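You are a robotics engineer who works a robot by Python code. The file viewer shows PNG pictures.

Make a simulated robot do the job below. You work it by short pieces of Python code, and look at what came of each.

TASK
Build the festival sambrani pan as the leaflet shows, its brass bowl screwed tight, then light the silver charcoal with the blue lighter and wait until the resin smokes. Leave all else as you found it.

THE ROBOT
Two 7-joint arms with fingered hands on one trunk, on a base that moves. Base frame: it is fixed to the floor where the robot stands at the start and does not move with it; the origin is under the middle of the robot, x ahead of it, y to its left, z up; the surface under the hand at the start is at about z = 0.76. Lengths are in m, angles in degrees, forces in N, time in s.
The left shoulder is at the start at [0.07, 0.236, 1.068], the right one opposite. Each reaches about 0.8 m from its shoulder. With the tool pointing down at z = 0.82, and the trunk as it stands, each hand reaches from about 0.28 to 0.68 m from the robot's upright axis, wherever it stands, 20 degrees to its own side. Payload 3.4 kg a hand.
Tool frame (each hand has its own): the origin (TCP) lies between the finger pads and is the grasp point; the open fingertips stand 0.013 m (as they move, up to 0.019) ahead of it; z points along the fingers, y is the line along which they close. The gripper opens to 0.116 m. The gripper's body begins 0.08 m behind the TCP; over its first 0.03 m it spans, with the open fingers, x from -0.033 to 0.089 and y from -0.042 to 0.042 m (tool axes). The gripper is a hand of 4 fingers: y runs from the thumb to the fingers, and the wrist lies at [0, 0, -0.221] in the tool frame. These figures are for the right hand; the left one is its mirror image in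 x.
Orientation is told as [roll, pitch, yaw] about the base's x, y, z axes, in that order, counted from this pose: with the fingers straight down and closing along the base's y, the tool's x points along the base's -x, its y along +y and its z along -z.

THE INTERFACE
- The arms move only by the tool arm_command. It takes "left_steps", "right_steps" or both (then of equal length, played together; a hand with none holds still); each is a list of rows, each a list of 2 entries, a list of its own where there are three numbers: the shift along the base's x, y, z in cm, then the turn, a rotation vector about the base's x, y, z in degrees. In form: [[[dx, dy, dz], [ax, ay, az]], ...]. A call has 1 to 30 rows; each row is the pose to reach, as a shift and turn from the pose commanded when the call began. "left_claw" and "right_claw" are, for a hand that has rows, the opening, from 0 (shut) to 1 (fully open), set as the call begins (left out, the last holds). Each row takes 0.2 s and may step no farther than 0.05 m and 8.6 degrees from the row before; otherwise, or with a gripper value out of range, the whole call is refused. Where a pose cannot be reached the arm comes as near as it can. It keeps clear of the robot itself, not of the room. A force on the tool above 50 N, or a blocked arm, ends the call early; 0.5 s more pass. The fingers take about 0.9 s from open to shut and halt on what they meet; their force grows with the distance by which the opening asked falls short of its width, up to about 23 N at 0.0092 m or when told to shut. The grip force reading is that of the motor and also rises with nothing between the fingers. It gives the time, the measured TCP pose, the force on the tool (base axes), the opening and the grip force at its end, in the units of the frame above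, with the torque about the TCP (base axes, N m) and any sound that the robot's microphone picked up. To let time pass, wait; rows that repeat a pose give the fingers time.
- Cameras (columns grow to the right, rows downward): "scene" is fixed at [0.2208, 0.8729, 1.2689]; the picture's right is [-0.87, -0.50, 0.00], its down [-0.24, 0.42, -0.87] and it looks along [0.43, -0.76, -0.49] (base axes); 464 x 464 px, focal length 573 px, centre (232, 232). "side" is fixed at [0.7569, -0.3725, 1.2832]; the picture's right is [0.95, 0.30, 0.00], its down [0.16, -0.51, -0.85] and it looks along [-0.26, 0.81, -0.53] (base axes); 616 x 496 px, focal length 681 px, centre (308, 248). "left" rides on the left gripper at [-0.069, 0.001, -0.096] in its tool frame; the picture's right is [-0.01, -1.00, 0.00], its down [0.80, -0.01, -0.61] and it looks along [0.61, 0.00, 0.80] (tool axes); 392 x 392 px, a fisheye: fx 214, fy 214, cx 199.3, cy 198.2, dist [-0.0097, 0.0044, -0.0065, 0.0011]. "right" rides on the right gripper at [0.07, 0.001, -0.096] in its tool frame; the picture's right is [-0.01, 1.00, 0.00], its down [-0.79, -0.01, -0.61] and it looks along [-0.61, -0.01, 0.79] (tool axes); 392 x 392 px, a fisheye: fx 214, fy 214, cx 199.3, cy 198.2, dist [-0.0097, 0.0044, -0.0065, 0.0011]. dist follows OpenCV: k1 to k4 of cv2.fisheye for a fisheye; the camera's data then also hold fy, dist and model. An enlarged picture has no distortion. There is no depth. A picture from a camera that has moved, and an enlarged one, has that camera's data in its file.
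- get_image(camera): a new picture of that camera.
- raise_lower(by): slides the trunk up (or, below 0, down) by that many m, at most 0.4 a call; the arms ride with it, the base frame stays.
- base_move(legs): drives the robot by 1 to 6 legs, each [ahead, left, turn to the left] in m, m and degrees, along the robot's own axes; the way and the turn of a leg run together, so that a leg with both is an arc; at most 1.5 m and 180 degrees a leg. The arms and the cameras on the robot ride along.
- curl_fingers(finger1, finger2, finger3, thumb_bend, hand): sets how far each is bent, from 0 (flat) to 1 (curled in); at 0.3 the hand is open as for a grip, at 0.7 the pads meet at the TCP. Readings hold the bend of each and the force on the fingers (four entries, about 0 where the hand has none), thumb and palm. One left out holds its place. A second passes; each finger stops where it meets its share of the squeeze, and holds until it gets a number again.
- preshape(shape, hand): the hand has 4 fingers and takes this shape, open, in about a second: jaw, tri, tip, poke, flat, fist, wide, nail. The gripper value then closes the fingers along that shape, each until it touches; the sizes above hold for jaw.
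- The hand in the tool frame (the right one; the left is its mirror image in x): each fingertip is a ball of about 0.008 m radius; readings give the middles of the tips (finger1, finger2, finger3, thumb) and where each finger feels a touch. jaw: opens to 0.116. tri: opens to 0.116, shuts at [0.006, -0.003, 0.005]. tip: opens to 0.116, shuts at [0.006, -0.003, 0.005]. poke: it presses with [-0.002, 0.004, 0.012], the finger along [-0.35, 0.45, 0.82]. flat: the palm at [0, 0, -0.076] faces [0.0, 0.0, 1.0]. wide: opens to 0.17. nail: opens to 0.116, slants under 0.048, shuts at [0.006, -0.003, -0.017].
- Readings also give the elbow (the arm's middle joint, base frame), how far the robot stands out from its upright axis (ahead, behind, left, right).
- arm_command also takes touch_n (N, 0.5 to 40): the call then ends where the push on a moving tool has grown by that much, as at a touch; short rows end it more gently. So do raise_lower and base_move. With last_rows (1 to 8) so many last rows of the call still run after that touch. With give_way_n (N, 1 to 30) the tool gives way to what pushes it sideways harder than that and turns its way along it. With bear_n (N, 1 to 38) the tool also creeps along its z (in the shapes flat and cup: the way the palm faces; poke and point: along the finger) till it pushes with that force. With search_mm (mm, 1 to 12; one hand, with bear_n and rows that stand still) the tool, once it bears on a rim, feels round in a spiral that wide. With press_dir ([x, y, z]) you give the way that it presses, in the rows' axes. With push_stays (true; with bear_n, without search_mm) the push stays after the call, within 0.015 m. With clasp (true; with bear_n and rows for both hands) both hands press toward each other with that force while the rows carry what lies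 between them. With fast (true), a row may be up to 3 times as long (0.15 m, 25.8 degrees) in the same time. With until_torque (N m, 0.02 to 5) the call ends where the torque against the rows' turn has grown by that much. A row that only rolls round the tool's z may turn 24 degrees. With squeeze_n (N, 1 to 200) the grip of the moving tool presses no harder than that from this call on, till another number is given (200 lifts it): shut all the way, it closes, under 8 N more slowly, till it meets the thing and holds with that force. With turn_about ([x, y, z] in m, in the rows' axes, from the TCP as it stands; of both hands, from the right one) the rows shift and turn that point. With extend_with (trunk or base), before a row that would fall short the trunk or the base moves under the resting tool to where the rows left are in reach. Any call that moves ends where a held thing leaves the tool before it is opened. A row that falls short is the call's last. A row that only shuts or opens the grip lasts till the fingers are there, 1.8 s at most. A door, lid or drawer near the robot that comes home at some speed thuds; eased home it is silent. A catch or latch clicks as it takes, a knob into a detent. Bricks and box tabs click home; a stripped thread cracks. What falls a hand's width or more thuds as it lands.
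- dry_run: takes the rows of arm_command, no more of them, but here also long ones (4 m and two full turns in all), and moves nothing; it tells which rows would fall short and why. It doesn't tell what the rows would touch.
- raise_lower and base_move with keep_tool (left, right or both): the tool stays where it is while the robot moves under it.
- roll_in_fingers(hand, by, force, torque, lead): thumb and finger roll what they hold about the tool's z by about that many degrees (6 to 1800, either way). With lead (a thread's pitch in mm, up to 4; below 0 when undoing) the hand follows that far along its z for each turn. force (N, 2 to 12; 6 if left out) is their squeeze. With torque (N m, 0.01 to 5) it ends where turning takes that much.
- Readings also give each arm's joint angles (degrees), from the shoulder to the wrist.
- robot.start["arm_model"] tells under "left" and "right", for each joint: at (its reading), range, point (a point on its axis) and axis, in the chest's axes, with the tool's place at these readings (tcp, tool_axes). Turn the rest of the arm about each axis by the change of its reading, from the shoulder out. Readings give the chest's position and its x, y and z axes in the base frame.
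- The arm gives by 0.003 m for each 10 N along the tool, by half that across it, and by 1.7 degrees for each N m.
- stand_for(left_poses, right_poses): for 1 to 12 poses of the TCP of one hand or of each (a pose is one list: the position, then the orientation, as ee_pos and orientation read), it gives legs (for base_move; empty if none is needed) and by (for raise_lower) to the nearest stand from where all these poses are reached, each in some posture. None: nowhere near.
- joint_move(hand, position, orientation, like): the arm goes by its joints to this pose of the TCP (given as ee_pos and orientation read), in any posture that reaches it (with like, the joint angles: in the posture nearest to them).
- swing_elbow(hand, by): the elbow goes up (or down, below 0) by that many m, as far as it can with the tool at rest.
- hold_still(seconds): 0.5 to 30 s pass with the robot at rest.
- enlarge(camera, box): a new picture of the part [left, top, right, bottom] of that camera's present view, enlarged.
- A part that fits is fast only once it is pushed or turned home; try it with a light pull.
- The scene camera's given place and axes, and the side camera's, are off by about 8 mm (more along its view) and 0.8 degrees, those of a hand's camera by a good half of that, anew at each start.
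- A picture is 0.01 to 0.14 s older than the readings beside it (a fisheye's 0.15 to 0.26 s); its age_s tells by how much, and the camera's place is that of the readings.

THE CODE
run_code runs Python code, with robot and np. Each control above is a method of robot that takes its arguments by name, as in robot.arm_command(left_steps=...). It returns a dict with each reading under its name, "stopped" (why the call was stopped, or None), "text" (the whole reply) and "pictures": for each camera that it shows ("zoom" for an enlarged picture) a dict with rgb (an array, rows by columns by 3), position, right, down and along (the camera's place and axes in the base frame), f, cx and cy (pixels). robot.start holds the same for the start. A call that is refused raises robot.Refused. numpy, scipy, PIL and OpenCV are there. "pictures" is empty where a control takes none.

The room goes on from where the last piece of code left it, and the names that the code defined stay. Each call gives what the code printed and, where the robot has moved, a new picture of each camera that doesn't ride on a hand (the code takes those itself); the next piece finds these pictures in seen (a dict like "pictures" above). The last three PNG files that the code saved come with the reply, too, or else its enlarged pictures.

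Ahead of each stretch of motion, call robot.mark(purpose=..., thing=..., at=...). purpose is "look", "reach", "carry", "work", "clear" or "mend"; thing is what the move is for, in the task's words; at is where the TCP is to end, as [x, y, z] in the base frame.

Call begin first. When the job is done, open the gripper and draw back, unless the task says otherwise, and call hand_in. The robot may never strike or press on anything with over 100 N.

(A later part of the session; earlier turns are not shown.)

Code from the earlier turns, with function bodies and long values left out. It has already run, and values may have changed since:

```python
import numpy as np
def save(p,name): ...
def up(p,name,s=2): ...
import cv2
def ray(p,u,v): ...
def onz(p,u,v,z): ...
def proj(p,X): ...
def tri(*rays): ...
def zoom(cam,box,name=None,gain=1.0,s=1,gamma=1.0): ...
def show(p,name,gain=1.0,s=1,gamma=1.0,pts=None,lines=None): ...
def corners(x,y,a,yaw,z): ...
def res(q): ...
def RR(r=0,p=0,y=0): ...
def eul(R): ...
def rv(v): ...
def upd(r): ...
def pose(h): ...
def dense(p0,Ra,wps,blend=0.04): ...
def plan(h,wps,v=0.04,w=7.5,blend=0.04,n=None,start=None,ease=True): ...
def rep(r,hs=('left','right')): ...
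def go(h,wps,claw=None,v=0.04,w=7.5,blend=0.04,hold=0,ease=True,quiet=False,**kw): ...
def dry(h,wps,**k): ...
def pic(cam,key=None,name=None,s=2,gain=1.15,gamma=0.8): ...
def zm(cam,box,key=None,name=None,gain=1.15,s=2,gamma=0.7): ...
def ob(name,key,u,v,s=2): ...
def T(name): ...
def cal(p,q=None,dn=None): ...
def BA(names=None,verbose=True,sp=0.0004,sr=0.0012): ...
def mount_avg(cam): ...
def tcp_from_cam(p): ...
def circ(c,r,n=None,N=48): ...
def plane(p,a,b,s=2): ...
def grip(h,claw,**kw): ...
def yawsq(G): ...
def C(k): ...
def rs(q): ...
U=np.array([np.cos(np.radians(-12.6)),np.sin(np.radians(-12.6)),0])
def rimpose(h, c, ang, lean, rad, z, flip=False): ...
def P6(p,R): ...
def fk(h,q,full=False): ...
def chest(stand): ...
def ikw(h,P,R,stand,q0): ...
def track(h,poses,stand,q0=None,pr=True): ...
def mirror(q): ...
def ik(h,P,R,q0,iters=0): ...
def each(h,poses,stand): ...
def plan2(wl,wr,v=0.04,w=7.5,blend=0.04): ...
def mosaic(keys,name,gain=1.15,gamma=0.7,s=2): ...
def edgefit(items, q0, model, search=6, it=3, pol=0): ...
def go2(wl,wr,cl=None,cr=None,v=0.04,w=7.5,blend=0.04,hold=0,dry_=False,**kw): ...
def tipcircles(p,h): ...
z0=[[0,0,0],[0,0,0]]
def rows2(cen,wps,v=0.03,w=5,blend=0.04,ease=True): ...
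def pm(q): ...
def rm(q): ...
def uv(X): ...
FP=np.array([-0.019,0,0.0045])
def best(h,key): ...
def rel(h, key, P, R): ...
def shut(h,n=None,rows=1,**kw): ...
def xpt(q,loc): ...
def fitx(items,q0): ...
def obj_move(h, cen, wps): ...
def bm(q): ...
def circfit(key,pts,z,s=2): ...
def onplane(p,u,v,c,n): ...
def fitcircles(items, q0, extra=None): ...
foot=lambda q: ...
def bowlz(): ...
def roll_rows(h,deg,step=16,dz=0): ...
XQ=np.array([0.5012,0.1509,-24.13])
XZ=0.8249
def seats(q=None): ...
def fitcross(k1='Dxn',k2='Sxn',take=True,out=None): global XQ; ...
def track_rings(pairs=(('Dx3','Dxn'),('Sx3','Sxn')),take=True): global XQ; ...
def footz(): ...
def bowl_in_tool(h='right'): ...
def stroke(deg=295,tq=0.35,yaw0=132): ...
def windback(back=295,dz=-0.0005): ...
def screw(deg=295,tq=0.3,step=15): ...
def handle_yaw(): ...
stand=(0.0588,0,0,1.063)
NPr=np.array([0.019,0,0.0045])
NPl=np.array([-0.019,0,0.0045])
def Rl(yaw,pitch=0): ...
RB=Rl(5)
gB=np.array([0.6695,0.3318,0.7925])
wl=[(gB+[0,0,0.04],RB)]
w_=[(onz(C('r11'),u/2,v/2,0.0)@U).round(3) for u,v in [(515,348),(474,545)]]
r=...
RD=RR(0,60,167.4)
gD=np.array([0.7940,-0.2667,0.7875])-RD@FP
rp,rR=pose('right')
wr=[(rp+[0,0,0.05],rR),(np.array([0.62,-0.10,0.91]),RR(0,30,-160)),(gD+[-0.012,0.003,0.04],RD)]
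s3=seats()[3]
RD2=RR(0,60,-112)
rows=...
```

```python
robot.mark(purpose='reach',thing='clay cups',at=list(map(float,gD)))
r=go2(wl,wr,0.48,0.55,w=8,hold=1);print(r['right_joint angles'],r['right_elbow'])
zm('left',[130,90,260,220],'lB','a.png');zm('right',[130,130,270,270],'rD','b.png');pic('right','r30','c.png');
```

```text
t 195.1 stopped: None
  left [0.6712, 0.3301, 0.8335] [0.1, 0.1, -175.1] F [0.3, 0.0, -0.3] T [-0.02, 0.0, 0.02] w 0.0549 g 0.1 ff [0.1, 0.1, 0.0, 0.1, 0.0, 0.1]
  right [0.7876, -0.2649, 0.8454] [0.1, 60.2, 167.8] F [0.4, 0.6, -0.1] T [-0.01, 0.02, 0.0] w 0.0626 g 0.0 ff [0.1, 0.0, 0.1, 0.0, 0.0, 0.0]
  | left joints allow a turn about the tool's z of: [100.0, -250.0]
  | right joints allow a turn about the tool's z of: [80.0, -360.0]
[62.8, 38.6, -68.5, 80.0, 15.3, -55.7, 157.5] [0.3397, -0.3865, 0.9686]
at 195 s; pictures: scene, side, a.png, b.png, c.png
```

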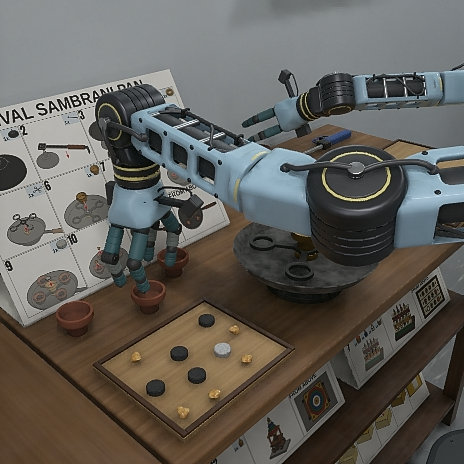

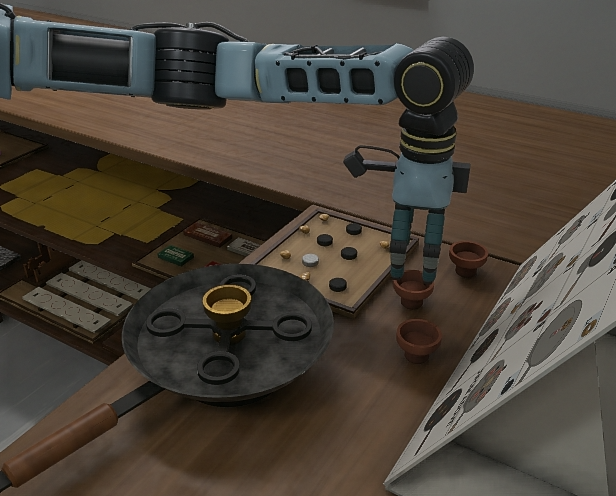

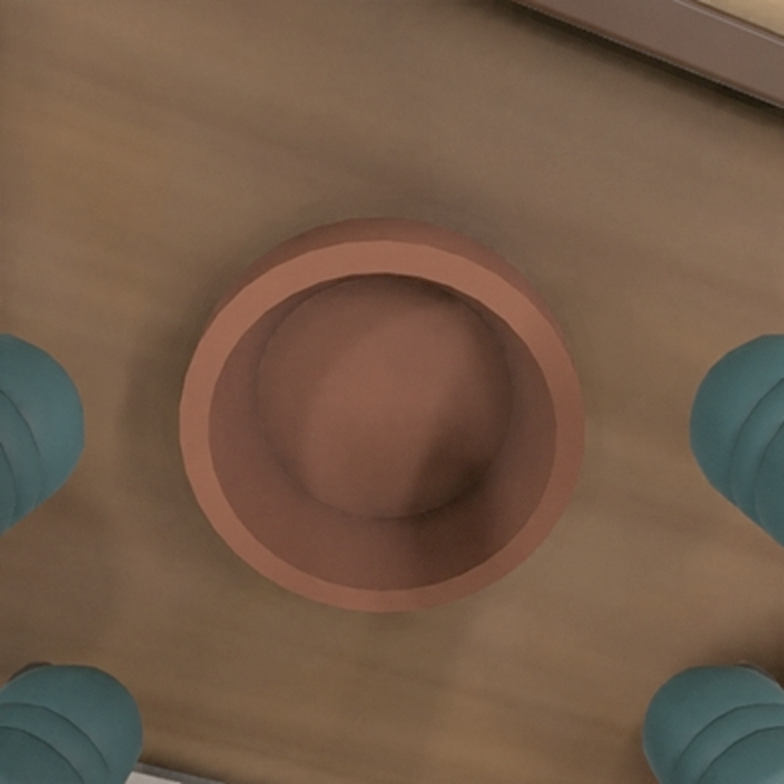

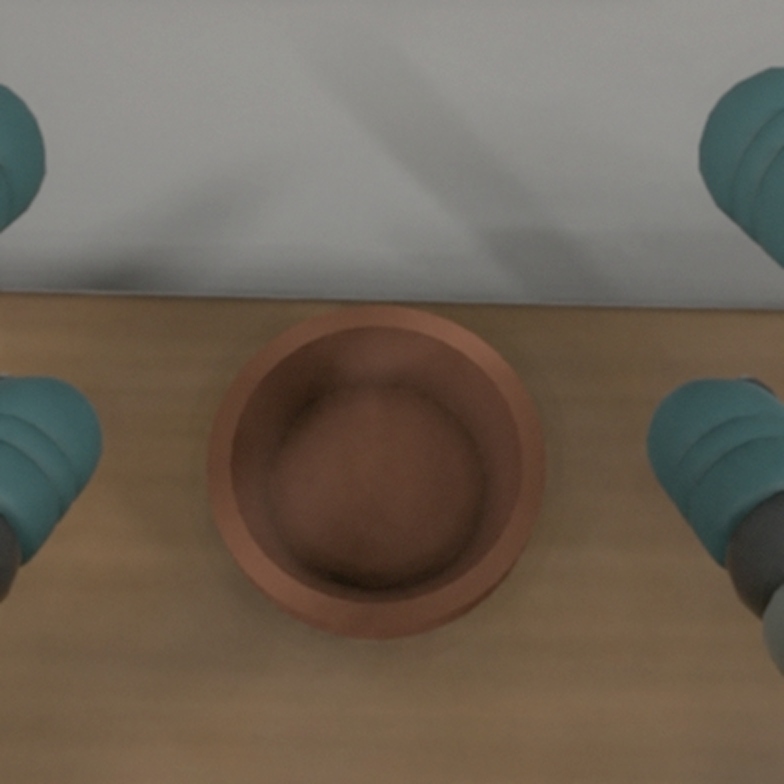

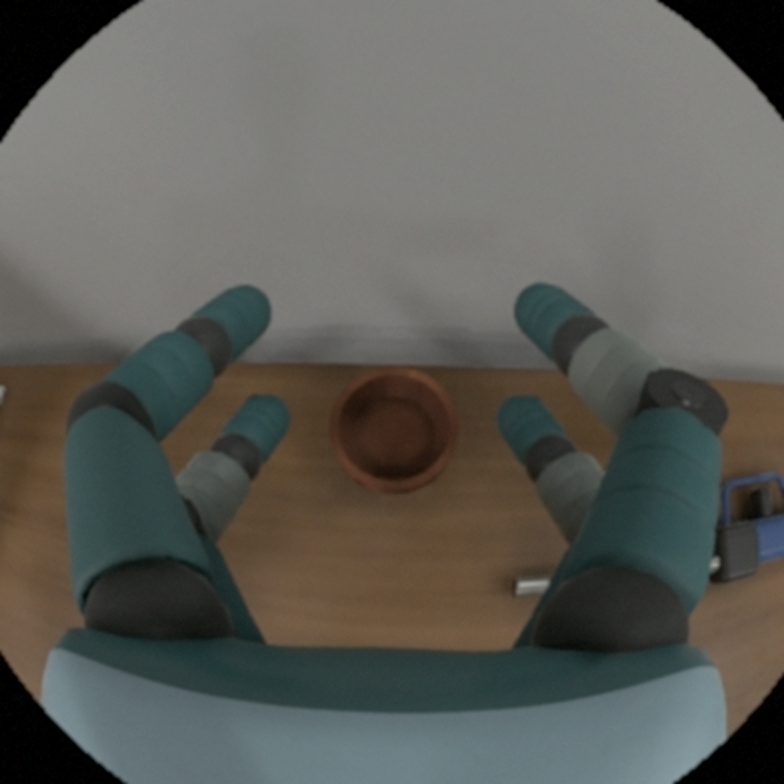

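```python
def cupfit(key,guess,search=8):
    q=np.array(guess,float)
    # coarse search of the centre by edge strength, then refine
    p=C(key);img=cv2.GaussianBlur(np.asarray(p['rgb']).astype(np.float32),(0,0),1.5)
    g=np.sqrt((cv2.Sobel(img,cv2.CV_32F,1,0)**2+cv2.Sobel(img,cv2.CV_32F,0,1)**2).sum(2));g=np.minimum(g,np.percentile(g,97))
    base=np.array(circ([0,0,0],0.0249,N=40)+circ([0,0,0],0.0214,N=40));A=np.array([p['right'],p['down'],p['along']]);bs=(-1,None)
    for dx in np.arange(-0.006,0.0061,0.0007):
        for dy in np.arange(-0.006,0.0061,0.0007):
            X=(base+q+[dx,dy,0]-p['position'])@A.T;u=np.clip((p['cx']+p['f']*X[:,0]/X[:,2]).round().astype(int),0,g.shape[1]-1);v=np.clip((p['cy']+p['f']*X[:,1]/X[:,2]).round().astype(int),0,g.shape[0]-1)
            s=g[v,u].sum()
            if s>bs[0]: bs=(s,q+[dx,dy,0])
    q,n,e=edgefit([(key,None)],bs[1],lambda a:bm([a[0],a[1],a[2],0.0249,0.0214]),search=3,it=4);return q,n,round(e,2)
qB=cupfit('lB',[0.6695,0.3318,0.793]);qD=cupfit('rD',[0.794,-0.2667,0.793]);print(qB,qD)
print('cupD u',qD[0]@U,'table back u',[onz(C('rD'),u/2,v/2,0.76)@U for u,v in [(0,292),(784,310)]])
show(C('lB'),'a.png',1.15,2,0.7,lines=bm([*qB[0],0.0249,0.0214]));show(C('rD'),'b.png',1.15,2,0.7,lines=bm([*qD[0],0.0249,0.0214]))
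zm('right',[335,215,392,305],'rLt','c.png',gain=1.4);zm('right',[240,270,300,320],'rLtip');
```

```text
(array([0.6702, 0.3287, 0.7947]), 88, 0.16) (array([ 0.7903, -0.2659,  0.7957]), 62, 0.15)
cupD u 0.8292182379040309 table back u [np.float64(0.8743846767537181), np.float64(0.8712270191047417)]
at 195 s; pictures: a.png, b.png, c.png
```

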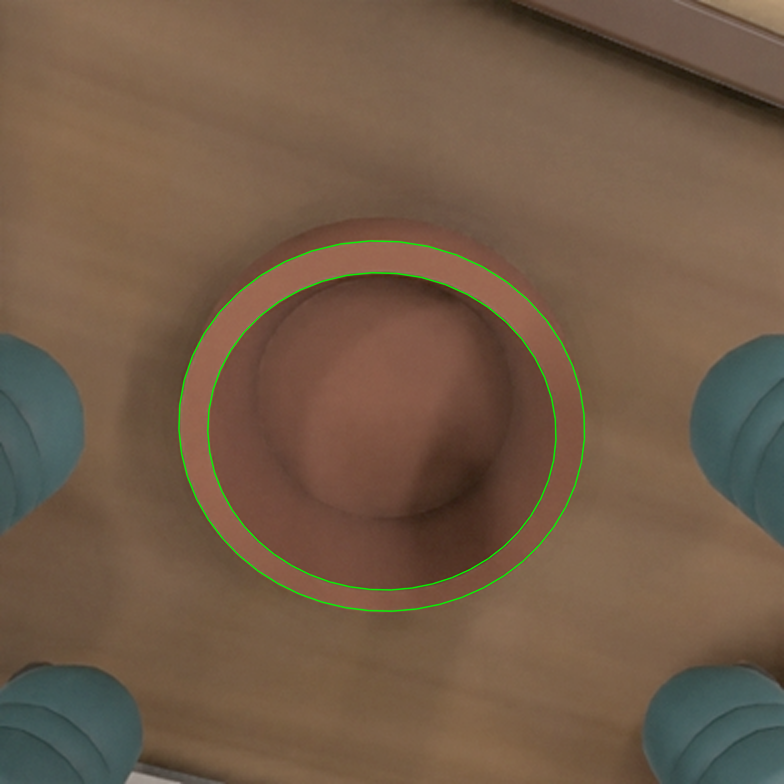

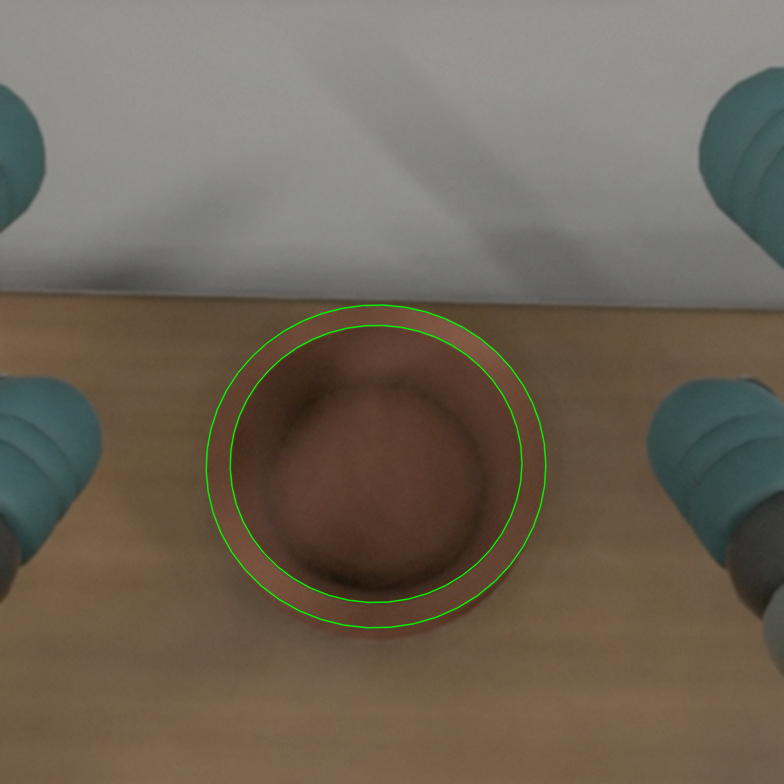

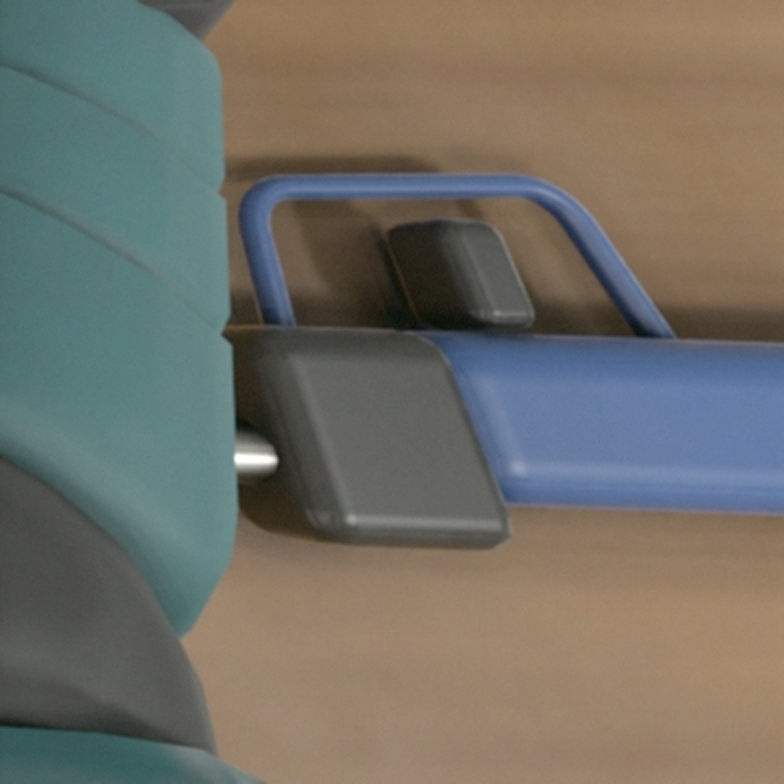

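```python
PB,RBc=rel('left','lB',np.array([qB[0][0]+0.0003,qB[0][1],0.7937]),RB)
PD,RDc=rel('right','rD',np.array([qD[0][0],qD[0][1],0.7892])-RD@FP,RD)
rp,rR=pose('right')
r=go2([(PB,RBc)],[(np.r_[PD[:2],rp[2]-0.012],RDc),(PD,RDc)],v=0.012,blend=0.01,hold=1)
r=upd(robot.arm_command(left_steps=[z0],right_steps=[z0],left_claw=0,right_claw=0,squeeze_n=10))
k=0
while min(r['left_gripper_force'],r['right_gripper_force'])<8 and k<3: r=upd(robot.hold_still(seconds=0.5));k+=1
rep(r);print(k,r.get('left_touch'),r['left_fingertips'],r.get('right_touch'),r['right_fingertips'])
zm('left',[110,90,290,270],'lB2','a.png');zm('right',[120,130,280,290],'rD2','b.png');
```

```text
t 197.1 stopped: None
  left [0.6715, 0.3294, 0.7943] [0.2, -0.2, -174.7] F [-0.6, 0.4, 0.3] T [-0.01, 0.0, -0.02] w 0.0549 g 0.1 ff [0.1, 0.0, 0.1, 0.1, 0.1, 0.1]
  right [0.797, -0.2666, 0.8093] [0.1, 60.1, 167.3] F [-0.9, 1.0, 0.2] T [0.0, 0.02, 0.01] w 0.0626 g 0.1 ff [0.0, 0.0, 0.1, 0.0, 0.0, 0.0]
  | left joints allow a turn about the tool's z of: [100.0, -250.0]
  | right joints allow a turn about the tool's z of: [80.0, -360.0]
t 202.3 stopped: None
  left [0.6716, 0.3294, 0.7942] [0.2, -0.2, -174.7] F [0.6, 0.4, 0.0] T [-0.03, 0.03, -0.01] w 0.0316 g 10.0 ff [8.8, 7.8, 8.5, 0.1, 7.9, 0.0]
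  right [0.7973, -0.2666, 0.8094] [0.1, 60.1, 167.3] F [0.0, -0.6, 0.2] T [-0.02, 0.02, 0.0] w 0.0152 g 9.7 ff [0.0, 8.3, 8.3, 0.0, 0.1, 0.0]
  | left joints allow a turn about the tool's z of: [100.0, -250.0]
  | right joints allow a turn about the tool's z of: [80.0, -360.0]
0 [[-0.0157, 0.0184, 0.0043], [0.015, 0.0198, 0.0035], [0.0165, -0.0181, 0.0034], [-0.0147, -0.0178, 0.0039]] [[-0.019, 0.0225, 0.0037], [0.0197, 0.0233, 0.004], [0.0188, -0.0234, 0.0042], [-0.0185, -0.0224, 0.0039]] [None, [-0.0194, 0.0258, 0.0032], [-0.0173, -0.0227, 0.0052], None] [[0.0198, 0.0039, 0.0033], [-0.019, 0.0297, 0.0032], [-0.0193, -0.0278, 0.0041], [0.0187, -0.006, 0.0027]]
at 203 s; pictures: scene, side, a.png, b.png
```

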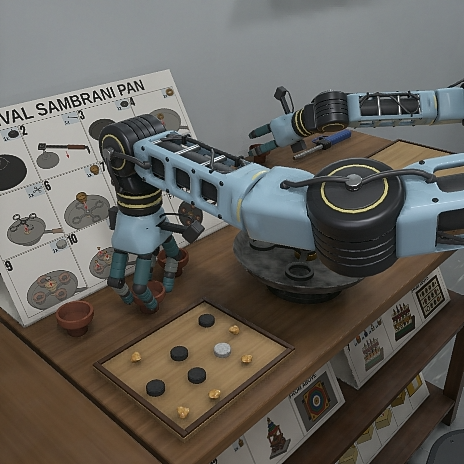

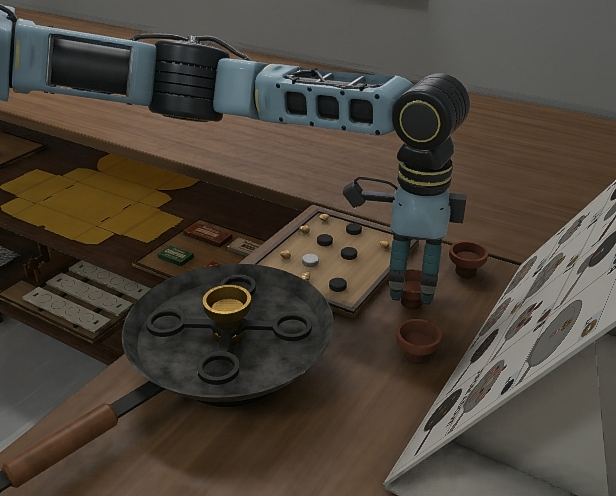

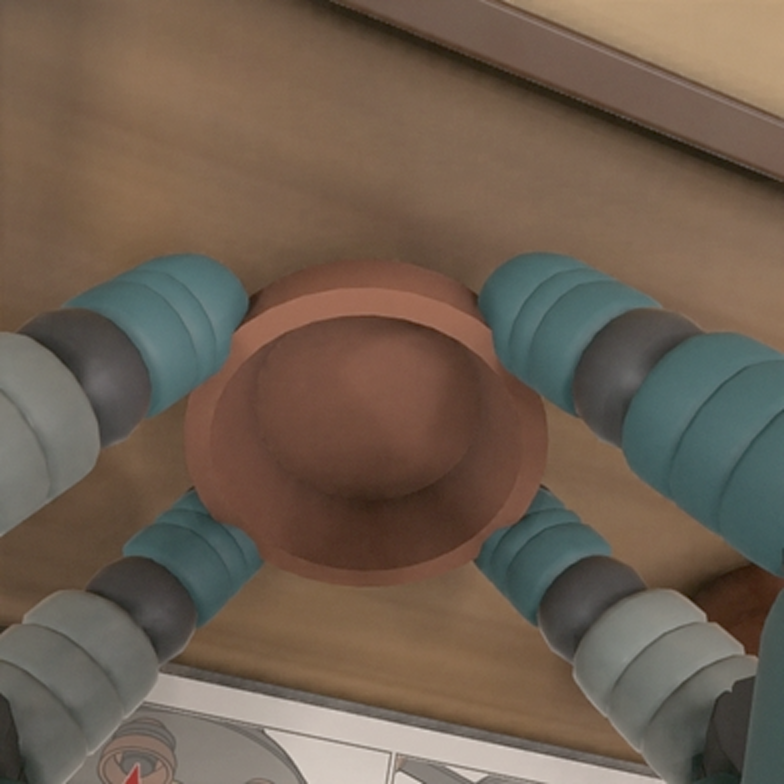

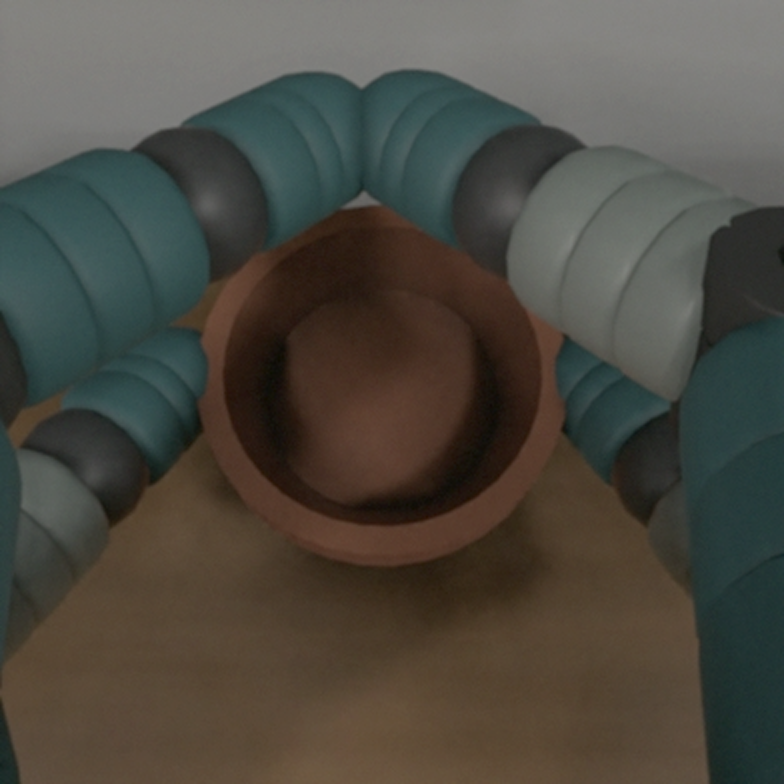

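```python
S=seats();lp,lR=pose('left');rp,rR=pose('right')
RL2=Rl(14.4);t2=np.r_[S[2][:2],0.8685]
RDw=RR(0,60,-150)
wl=[(lp+[-0.005,-0.003,0.115],lR),(t2+[0.005,0.01,0.045],RL2),(t2,RL2)]
wr=[(rp+[-0.015,0.003,0.06],rR),(np.array([0.62,-0.12,0.90]),RDw)]
d_=go2(wl,wr,dry_=True,v=0.033)
robot.mark(purpose='carry',thing='clay cups',at=[float(t2[0]),float(t2[1]),0.845])
if 'fall short' not in d_['text']:
    r=go2(wl,wr,v=0.033,hold=1);print(r.get('left_touch'),r.get('right_touch'))
    zm('left',[110,60,290,240],'lB3','a.png');zm('side',[120,250,220,345],'Dc','b.png',s=1.5);zm('right',[120,130,280,290],'rD3','c.png')
```

```text
15 every row is in reach
left fingertips at the last pose, as now bent (base frame): [[0.42, 0.108, 0.865], [0.457, 0.117, 0.865], [0.446, 0.162, 0.865], [0.409, 0.151, 0.865]]
right fingertips at the last pose, as now bent (base frame): [[0.632, -0.116, 0.914], [0.629, -0.148, 0.88], [0.6, -0.098, 0.881], [0.627, -0.108, 0.913]]
t 210.0 stopped: None
  left [0.4335, 0.1348, 0.8687] [-0.5, 0.0, -165.9] F [0.3, -0.4, -0.8] T [0.02, -0.02, -0.01] w 0.0307 g 9.3 ff [9.5, 8.9, 9.5, 0.0, 8.9, 0.2]
  right [0.6199, -0.1207, 0.8995] [0.0, 60.1, -150.1] F [0.5, 0.2, -1.0] T [-0.01, 0.01, -0.02] w 0.0152 g 10.6 ff [0.1, 8.3, 8.2, 0.0, 0.0, 0.0]
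  | left joints allow a turn about the tool's z of: [170.0, -170.0]
  | right joints allow a turn about the tool's z of: [100.0, -360.0]
[[-0.0159, 0.0183, 0.0042], [0.0154, 0.0186, 0.0039], [0.0162, -0.0183, 0.0041], [-0.015, -0.0179, 0.0039]] [None, [-0.019, 0.0246, 0.0045], [-0.0172, -0.0233, 0.0048], None]
at 212 s; pictures: scene, side, a.png, b.png, c.png
```

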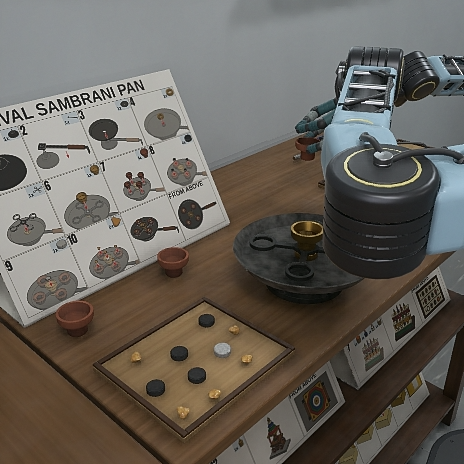

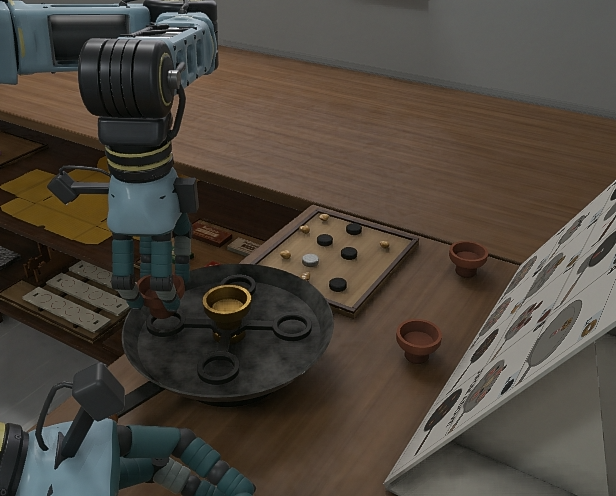

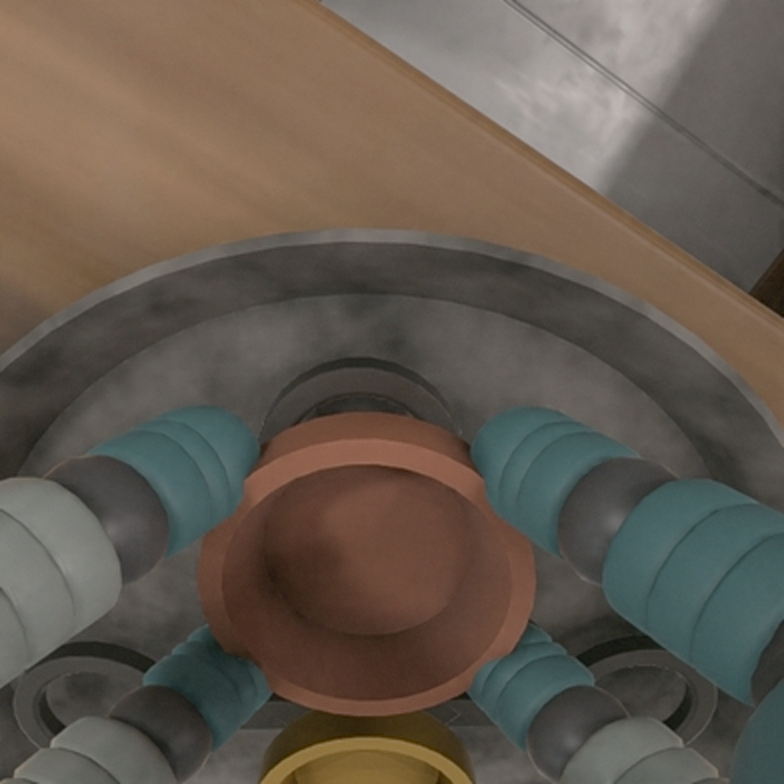

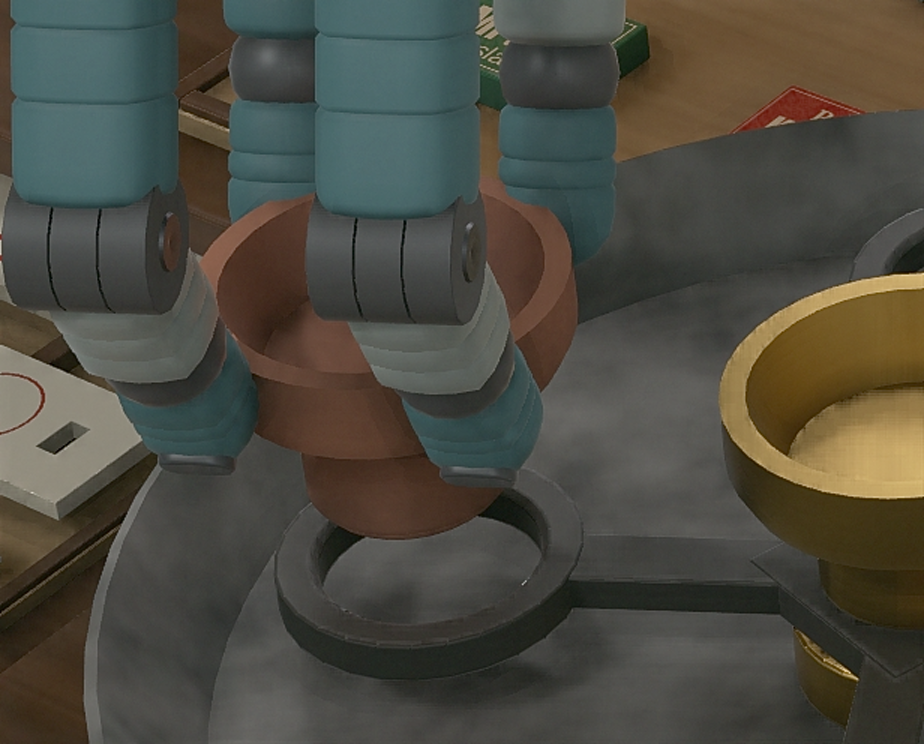

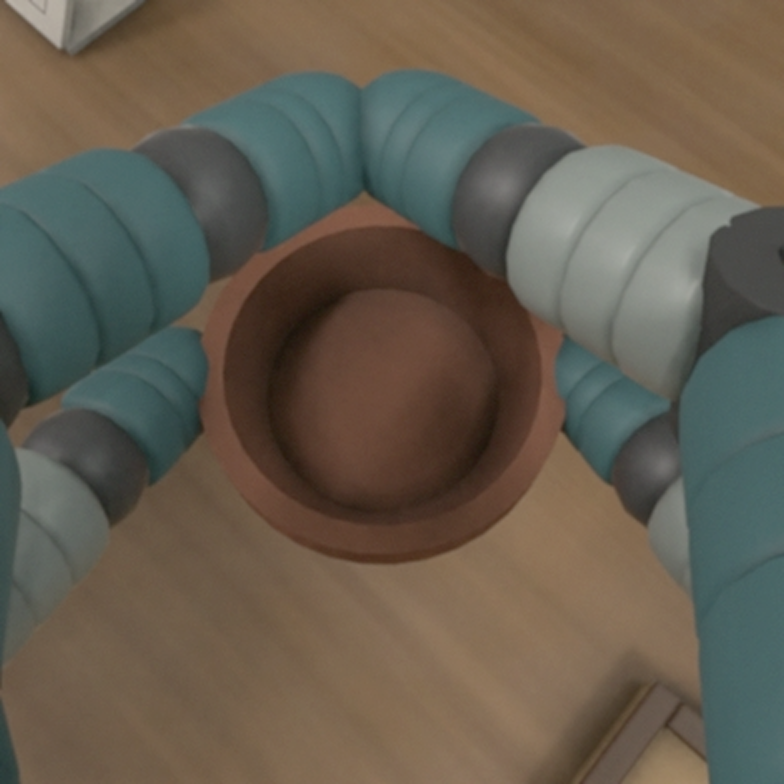

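```python
foot=lambda q:(q[5],q[6])
items=[('Dc',1.5,(0,0.0249),[(203,257),(250,372),(330,387),(570,262),(530,345),(520,203),(260,210)],1),
('Dc',1.5,(0,0.0214),[(218,285),(270,355),(330,373),(545,265),(255,228)],1),
('Dc',1.5,(0.033,0.0135),[(310,500),(360,532),(400,538),(460,525)],1),
('lB3',2,(0,0.0249),[(198,575),(535,578),(368,438),(365,715)],1),('lB3',2,(0,0.0214),[(221,580),(511,582),(368,464),(365,701)],1)]
q,res_=fitcircles(items,[*S[2][:2],0.870,0,0]);print(q,res_)
n=np.array([q[3],q[4],1]);fc=q[:3]-n*0.033;print('foot',fc)
print('ring side',circfit('Dc',[(276,570),(582,540),(420,645),(320,625),(540,605)],XZ,1.5),'ring hand',circfit('lB3',[(265,422),(300,385),(362,367),(420,383),(455,420)],XZ),S[2])
print('inner',circfit('Dc',[(322,580),(365,617),(420,623),(500,600),(541,550)],XZ-0.001,1.5))
print('cup hand only',cupfit('lB3',q[:3]))
```

```text
[0.4327 0.1351 0.8693 0.0257 0.0132] [ 0.16  0.38 -0.46 -0.53  0.95 -1.23 -0.23  0.18 -0.3   0.11 -0.33  0.74
 -0.44 -0.6   0.04  0.35 -0.55 -0.06  0.25  0.45 -0.31 -0.05  0.14  0.58]
foot [0.4318 0.1347 0.8363]
ring side [0.4346 0.1342 0.0206] ring hand [0.4349 0.1346 0.0208] [0.4342 0.1348 0.8249]
inner [0.4344 0.1342 0.015 ]
cup hand only (array([0.4331, 0.1353, 0.8686]), 75, 0.23)
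at 212 s; pictures: none, as the robot has not moved
```

```python
lp,lR=pose('left');dxy=np.array([0.0021,-0.0006])
r=go('left',[(lp+[dxy[0],dxy[1],-0.007],lR),(lp+[dxy[0],dxy[1],-0.028],lR)],v=0.006,blend=0.003,touch_n=2.5);print(r.get('left_touch'))
zm('side',[120,270,220,365],'Dc2','b.png',s=1.5);
```

```text
t 215.9 stopped: stopped in row 7 (left hand): the force on the tool changed by as much as was asked; the commanded pose now lies on the row's line, as far along as the tool got
  left [0.4352, 0.1345, 0.8432] [-0.5, 0.0, -165.9] F [0.0, 0.9, -0.8] T [0.01, 0.02, 0.0] w 0.0307 g 10.1 ff [9.5, 9.1, 9.6, 0.1, 9.0, 0.0]
  | left joints allow a turn about the tool's z of: [170.0, -170.0]
  | stopped in row 7 (left hand): the force on the tool changed by as much as was asked; the commanded pose now lies on the row's line, as far along as the tool got
[[-0.017, 0.0183, 0.0035], [0.0148, 0.0195, 0.0036], [0.0161, -0.0179, 0.0038], [-0.0155, -0.0187, 0.0044]]
at 216 s; pictures: scene, side, b.png
```

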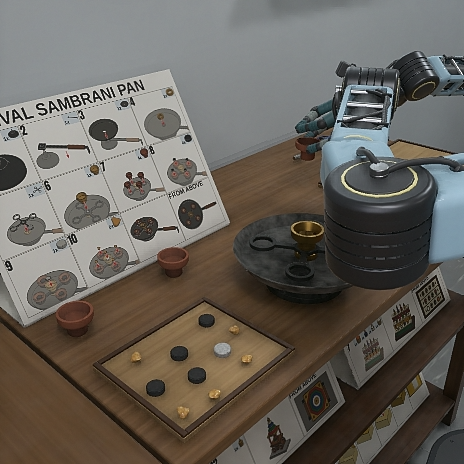

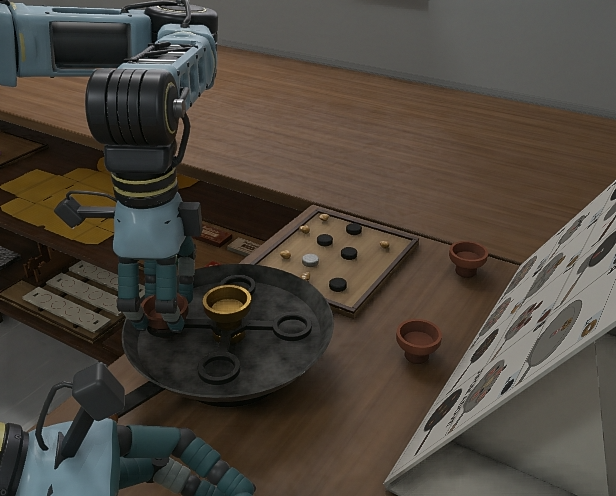

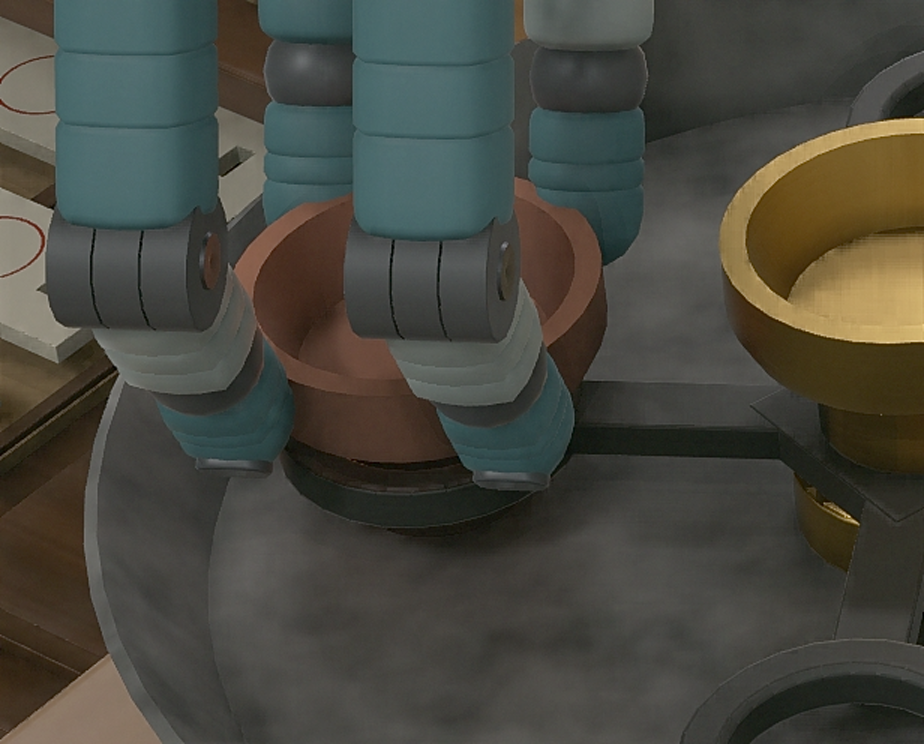

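```python
lp,lR=pose('left');rp,rR=pose('right')
robot.mark(purpose='clear',thing='clay cup',at=list(map(float,lp+[0,0,0.05])))
r=grip('left',0.46)
RC=Rl(15,-22);gC=np.array([0.7268,0.4195,0.7892])-RC@NPl
wl=[(lp+[0,0,0.06],lR),(gC+[-0.06,-0.05,0.09],Rl(15,-15)),(gC+[0,0,0.04],RC)]
RD2=RR(0,60,-112);t3=np.r_[S[3][:2],0.8645]-RD2@FP
wr=[(rp+[-0.005,0.015,0.002],RR(0,60,-146)),(t3+[0.015,-0.04,0.02],RR(0,60,-118)),(t3,RD2)]
a,b=plan2(wl,wr,v=0.035);a=a+[a[-1]]*4;b=[z0]*3+b+[b[-1]]
d_=robot.dry_run(left_steps=a,right_steps=b);print(len(a),d_['text'])
if 'fall short' not in d_['text']:
    robot.mark(purpose='carry',thing='clay cup',at=list(map(float,t3-[0,0,0.025])))
    r=upd(robot.arm_command(left_steps=a,right_steps=b,left_claw=0.55));rep(r)
    zm('right',[120,130,280,290],'rD4','a.png');zm('side',[165,290,275,395],'Dd','b.png',s=1.5);zm('left',[130,70,260,200],'lC','c.png')
```

```text
t 217.6 stopped: None
  left [0.4346, 0.133, 0.8419] [-0.5, 0.0, -165.9] F [0.8, -0.4, -0.1] T [0.0, 0.0, 0.02] w 0.0533 g 0.1 ff [0.0, 0.0, 0.0, 0.1, 0.1, 0.1]
  | left joints allow a turn about the tool's z of: [170.0, -170.0]
  tips [[-0.0185, 0.0348, 0.0045], [0.0196, 0.0344, 0.0048], [0.019, -0.0351, 0.0053], [-0.0187, -0.0356, 0.0045]]
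20 every row is in reach
left fingertips at the last pose, as now bent (base frame): [[0.737, 0.387, 0.83], [0.771, 0.396, 0.844], [0.752, 0.464, 0.844], [0.718, 0.454, 0.831]]
right fingertips at the last pose, as now bent (base frame): [[0.527, 0.102, 0.898], [0.545, 0.076, 0.864], [0.491, 0.097, 0.864], [0.518, 0.106, 0.897]]
t 223.3 stopped: None
  left [0.7414, 0.4246, 0.8412] [0.4, 22.2, -164.8] F [0.5, 0.6, -0.3] T [-0.01, 0.02, 0.05] w 0.063 g 0.0 ff [0.1, 0.1, 0.1, 0.1, 0.0, 0.1]
  right [0.5192, 0.0939, 0.883] [0.2, 59.7, -112.0] F [0.5, 0.2, -0.3] T [-0.02, 0.01, -0.02] w 0.0152 g 10.2 ff [0.0, 8.2, 8.2, 0.0, 0.0, 0.1]
  | left joints allow a turn about the tool's z of: [100.0, -240.0]
  | right joints allow a turn about the tool's z of: [110.0, -360.0]
at 225 s; pictures: scene, side, a.png, b.png, c.png
```

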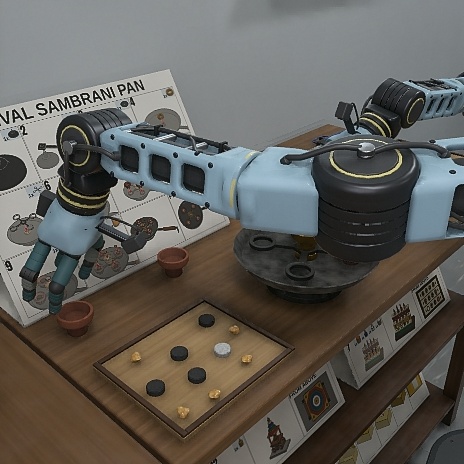

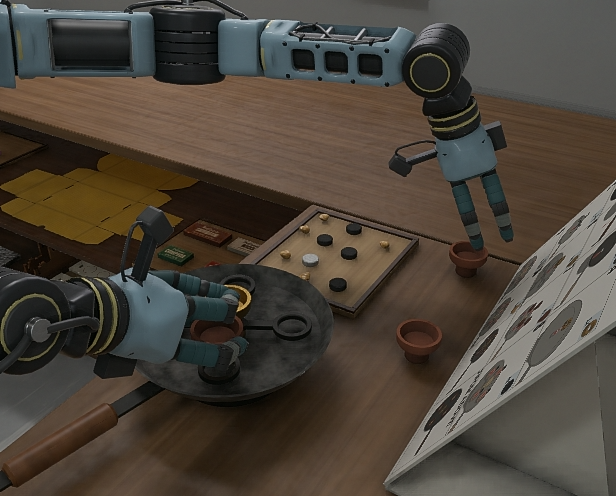

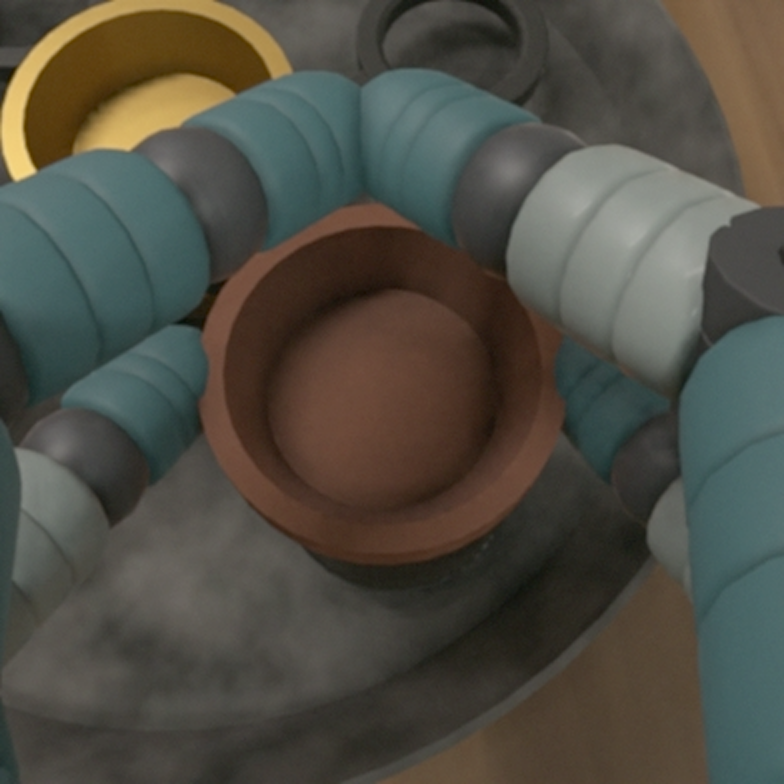

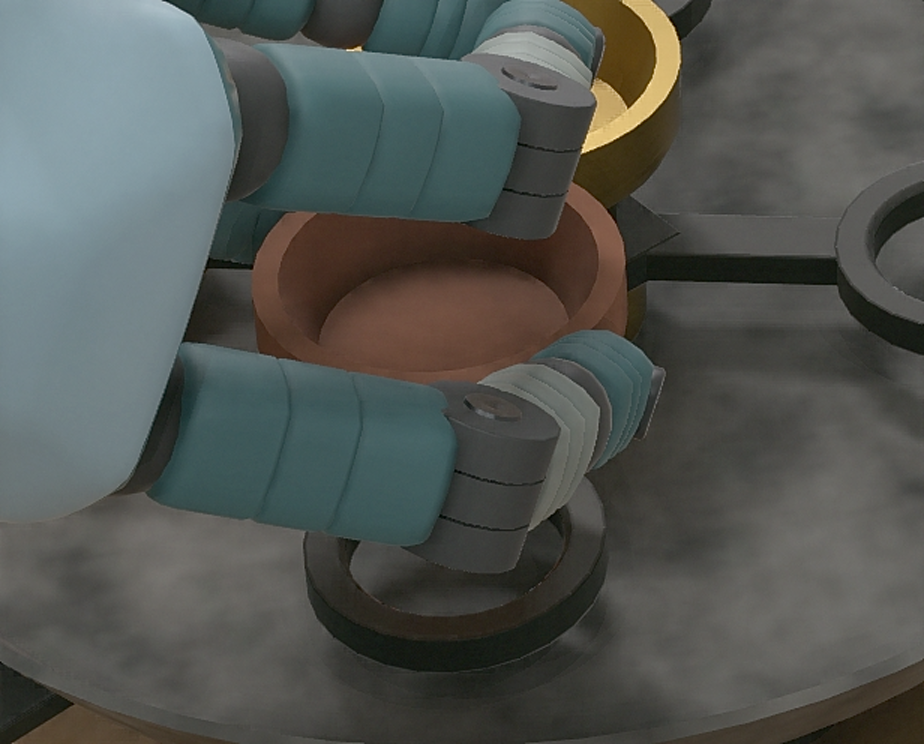

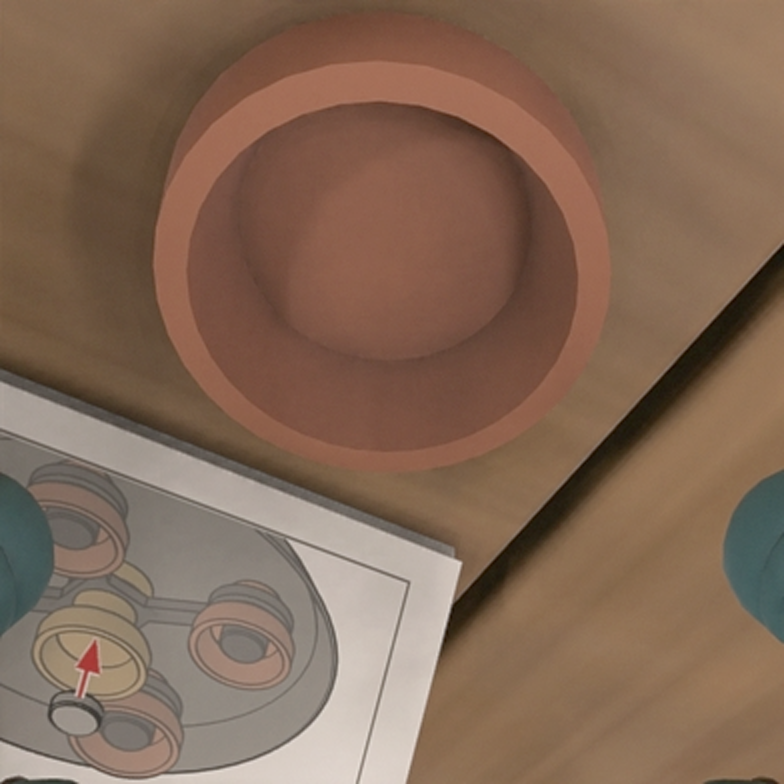

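```python
items=[('Dd',1.5,(0,0.0249),[(253,290),(275,228),(624,265),(580,188)],1),('Dd',1.5,(0,0.0214),[(277,280),(310,217),(598,260),(560,332),(330,355)],1),
('Dd',1.5,(0.0128,0.0169),[(320,335),(440,260),(567,310),(380,272)],1),
('rD4',2,(0,0.0214),[(223,375),(541,375),(380,226),(382,523)],1),('rD4',2,(0.0128,0.0169),[(271,400),(496,400),(385,289),(385,510)],1)]
q,res_=fitcircles(items,[*S[3][:2],0.870,0,0]);print(q,res_)
n=np.array([q[3],q[4],1]);fc=q[:3]-n*0.033;print('foot',fc,'seat',S[3])
print('ring side',circfit('Dd',[(304,545),(606,525),(450,641),(350,616),(560,603)],XZ,1.5))
print('k0 by hand cam',circfit('rD4',[(358,45),(548,45),(525,92),(380,0)],XZ),S[0],'bowl',circfit('rD4',[(25,120),(130,8),(240,40),(60,45),(200,16)],0.856),XQ)
print('cup hand only',cupfit('rD4',q[:3]))
qC=cupfit('lC',[0.7268,0.4195,0.794]);print(qC)
```

```text
[ 0.5183  0.0884  0.8705  0.018  -0.0225] [ 0.03 -0.31 -0.34 -0.8   0.32  0.07 -0.35  0.02  0.26  0.37 -0.21  0.06
  0.6  -0.23 -0.03  0.09 -0.9  -0.92  0.13  0.47 -0.37]
foot [0.5177 0.0892 0.8375] seat [0.517  0.0858 0.8249]
ring side [0.5182 0.0859 0.0208]
k0 by hand cam [0.5665 0.1674 0.0201] [0.566  0.1685 0.8249] bowl [0.5009 0.1534 0.0201] [  0.5001   0.1516 -30.6275]
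cup hand only (array([0.5185, 0.0891, 0.87  ]), 59, 0.18)
(array([0.7273, 0.4182, 0.7945]), 87, 0.2)
at 225 s; pictures: none, as the robot has not moved
```

```python
rp,rR=pose('right');dxy=np.array([0.0001,-0.0031])
PC,RCc=rel('left','lC',np.array([qC[0][0],qC[0][1],0.7893])-RC@NPl,RC)
b=plan('right',[(rp+[dxy[0],dxy[1],-0.008],rR),(rp+[dxy[0],dxy[1],-0.030],rR)],v=0.005,blend=0.003)
a=plan('left',[(PC,RCc)],v=0.012);a+=[a[-1]]*(len(b)-len(a));print(len(a),len(b))
r=upd(robot.arm_command(left_steps=a,right_steps=b,touch_n=2.5));rep(r);print(r.get('right_touch'),PC)
zm('side',[165,300,275,405],'Dd2','b.png',s=1.5);zm('left',[110,90,290,270],'lC2','c.png');
```

```text
8 8
t 230.3 stopped: stopped in row 8 (right hand): the force on the tool changed by as much as was asked; the commanded pose now lies on the row's line, as far along as the tool got
  left [0.7431, 0.4233, 0.8004] [-0.1, 22.0, -165.1] F [-0.2, -0.3, -0.9] T [0.02, 0.02, 0.02] w 0.063 g 0.1 ff [0.0, 0.0, 0.0, 0.0, 0.0, 0.0]
  right [0.5206, 0.09, 0.857] [0.2, 59.7, -111.9] F [0.0, 0.5, 0.2] T [-0.01, 0.01, -0.01] w 0.0152 g 9.3 ff [0.1, 8.6, 8.5, 0.1, 0.0, 0.0]
  | left joints allow a turn about the tool's z of: [100.0, -250.0]
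  | right joints allow a turn about the tool's z of: [110.0, -360.0]
  | stopped in row 8 (right hand): the force on the tool changed by as much as was asked; the commanded pose now lies on the row's line, as far along as the tool got
[None, [-0.0191, 0.0253, 0.0033], [-0.0183, -0.0229, 0.0041], None] [0.7414 0.423  0.8002]
at 231 s; pictures: scene, side, b.png, c.png
```

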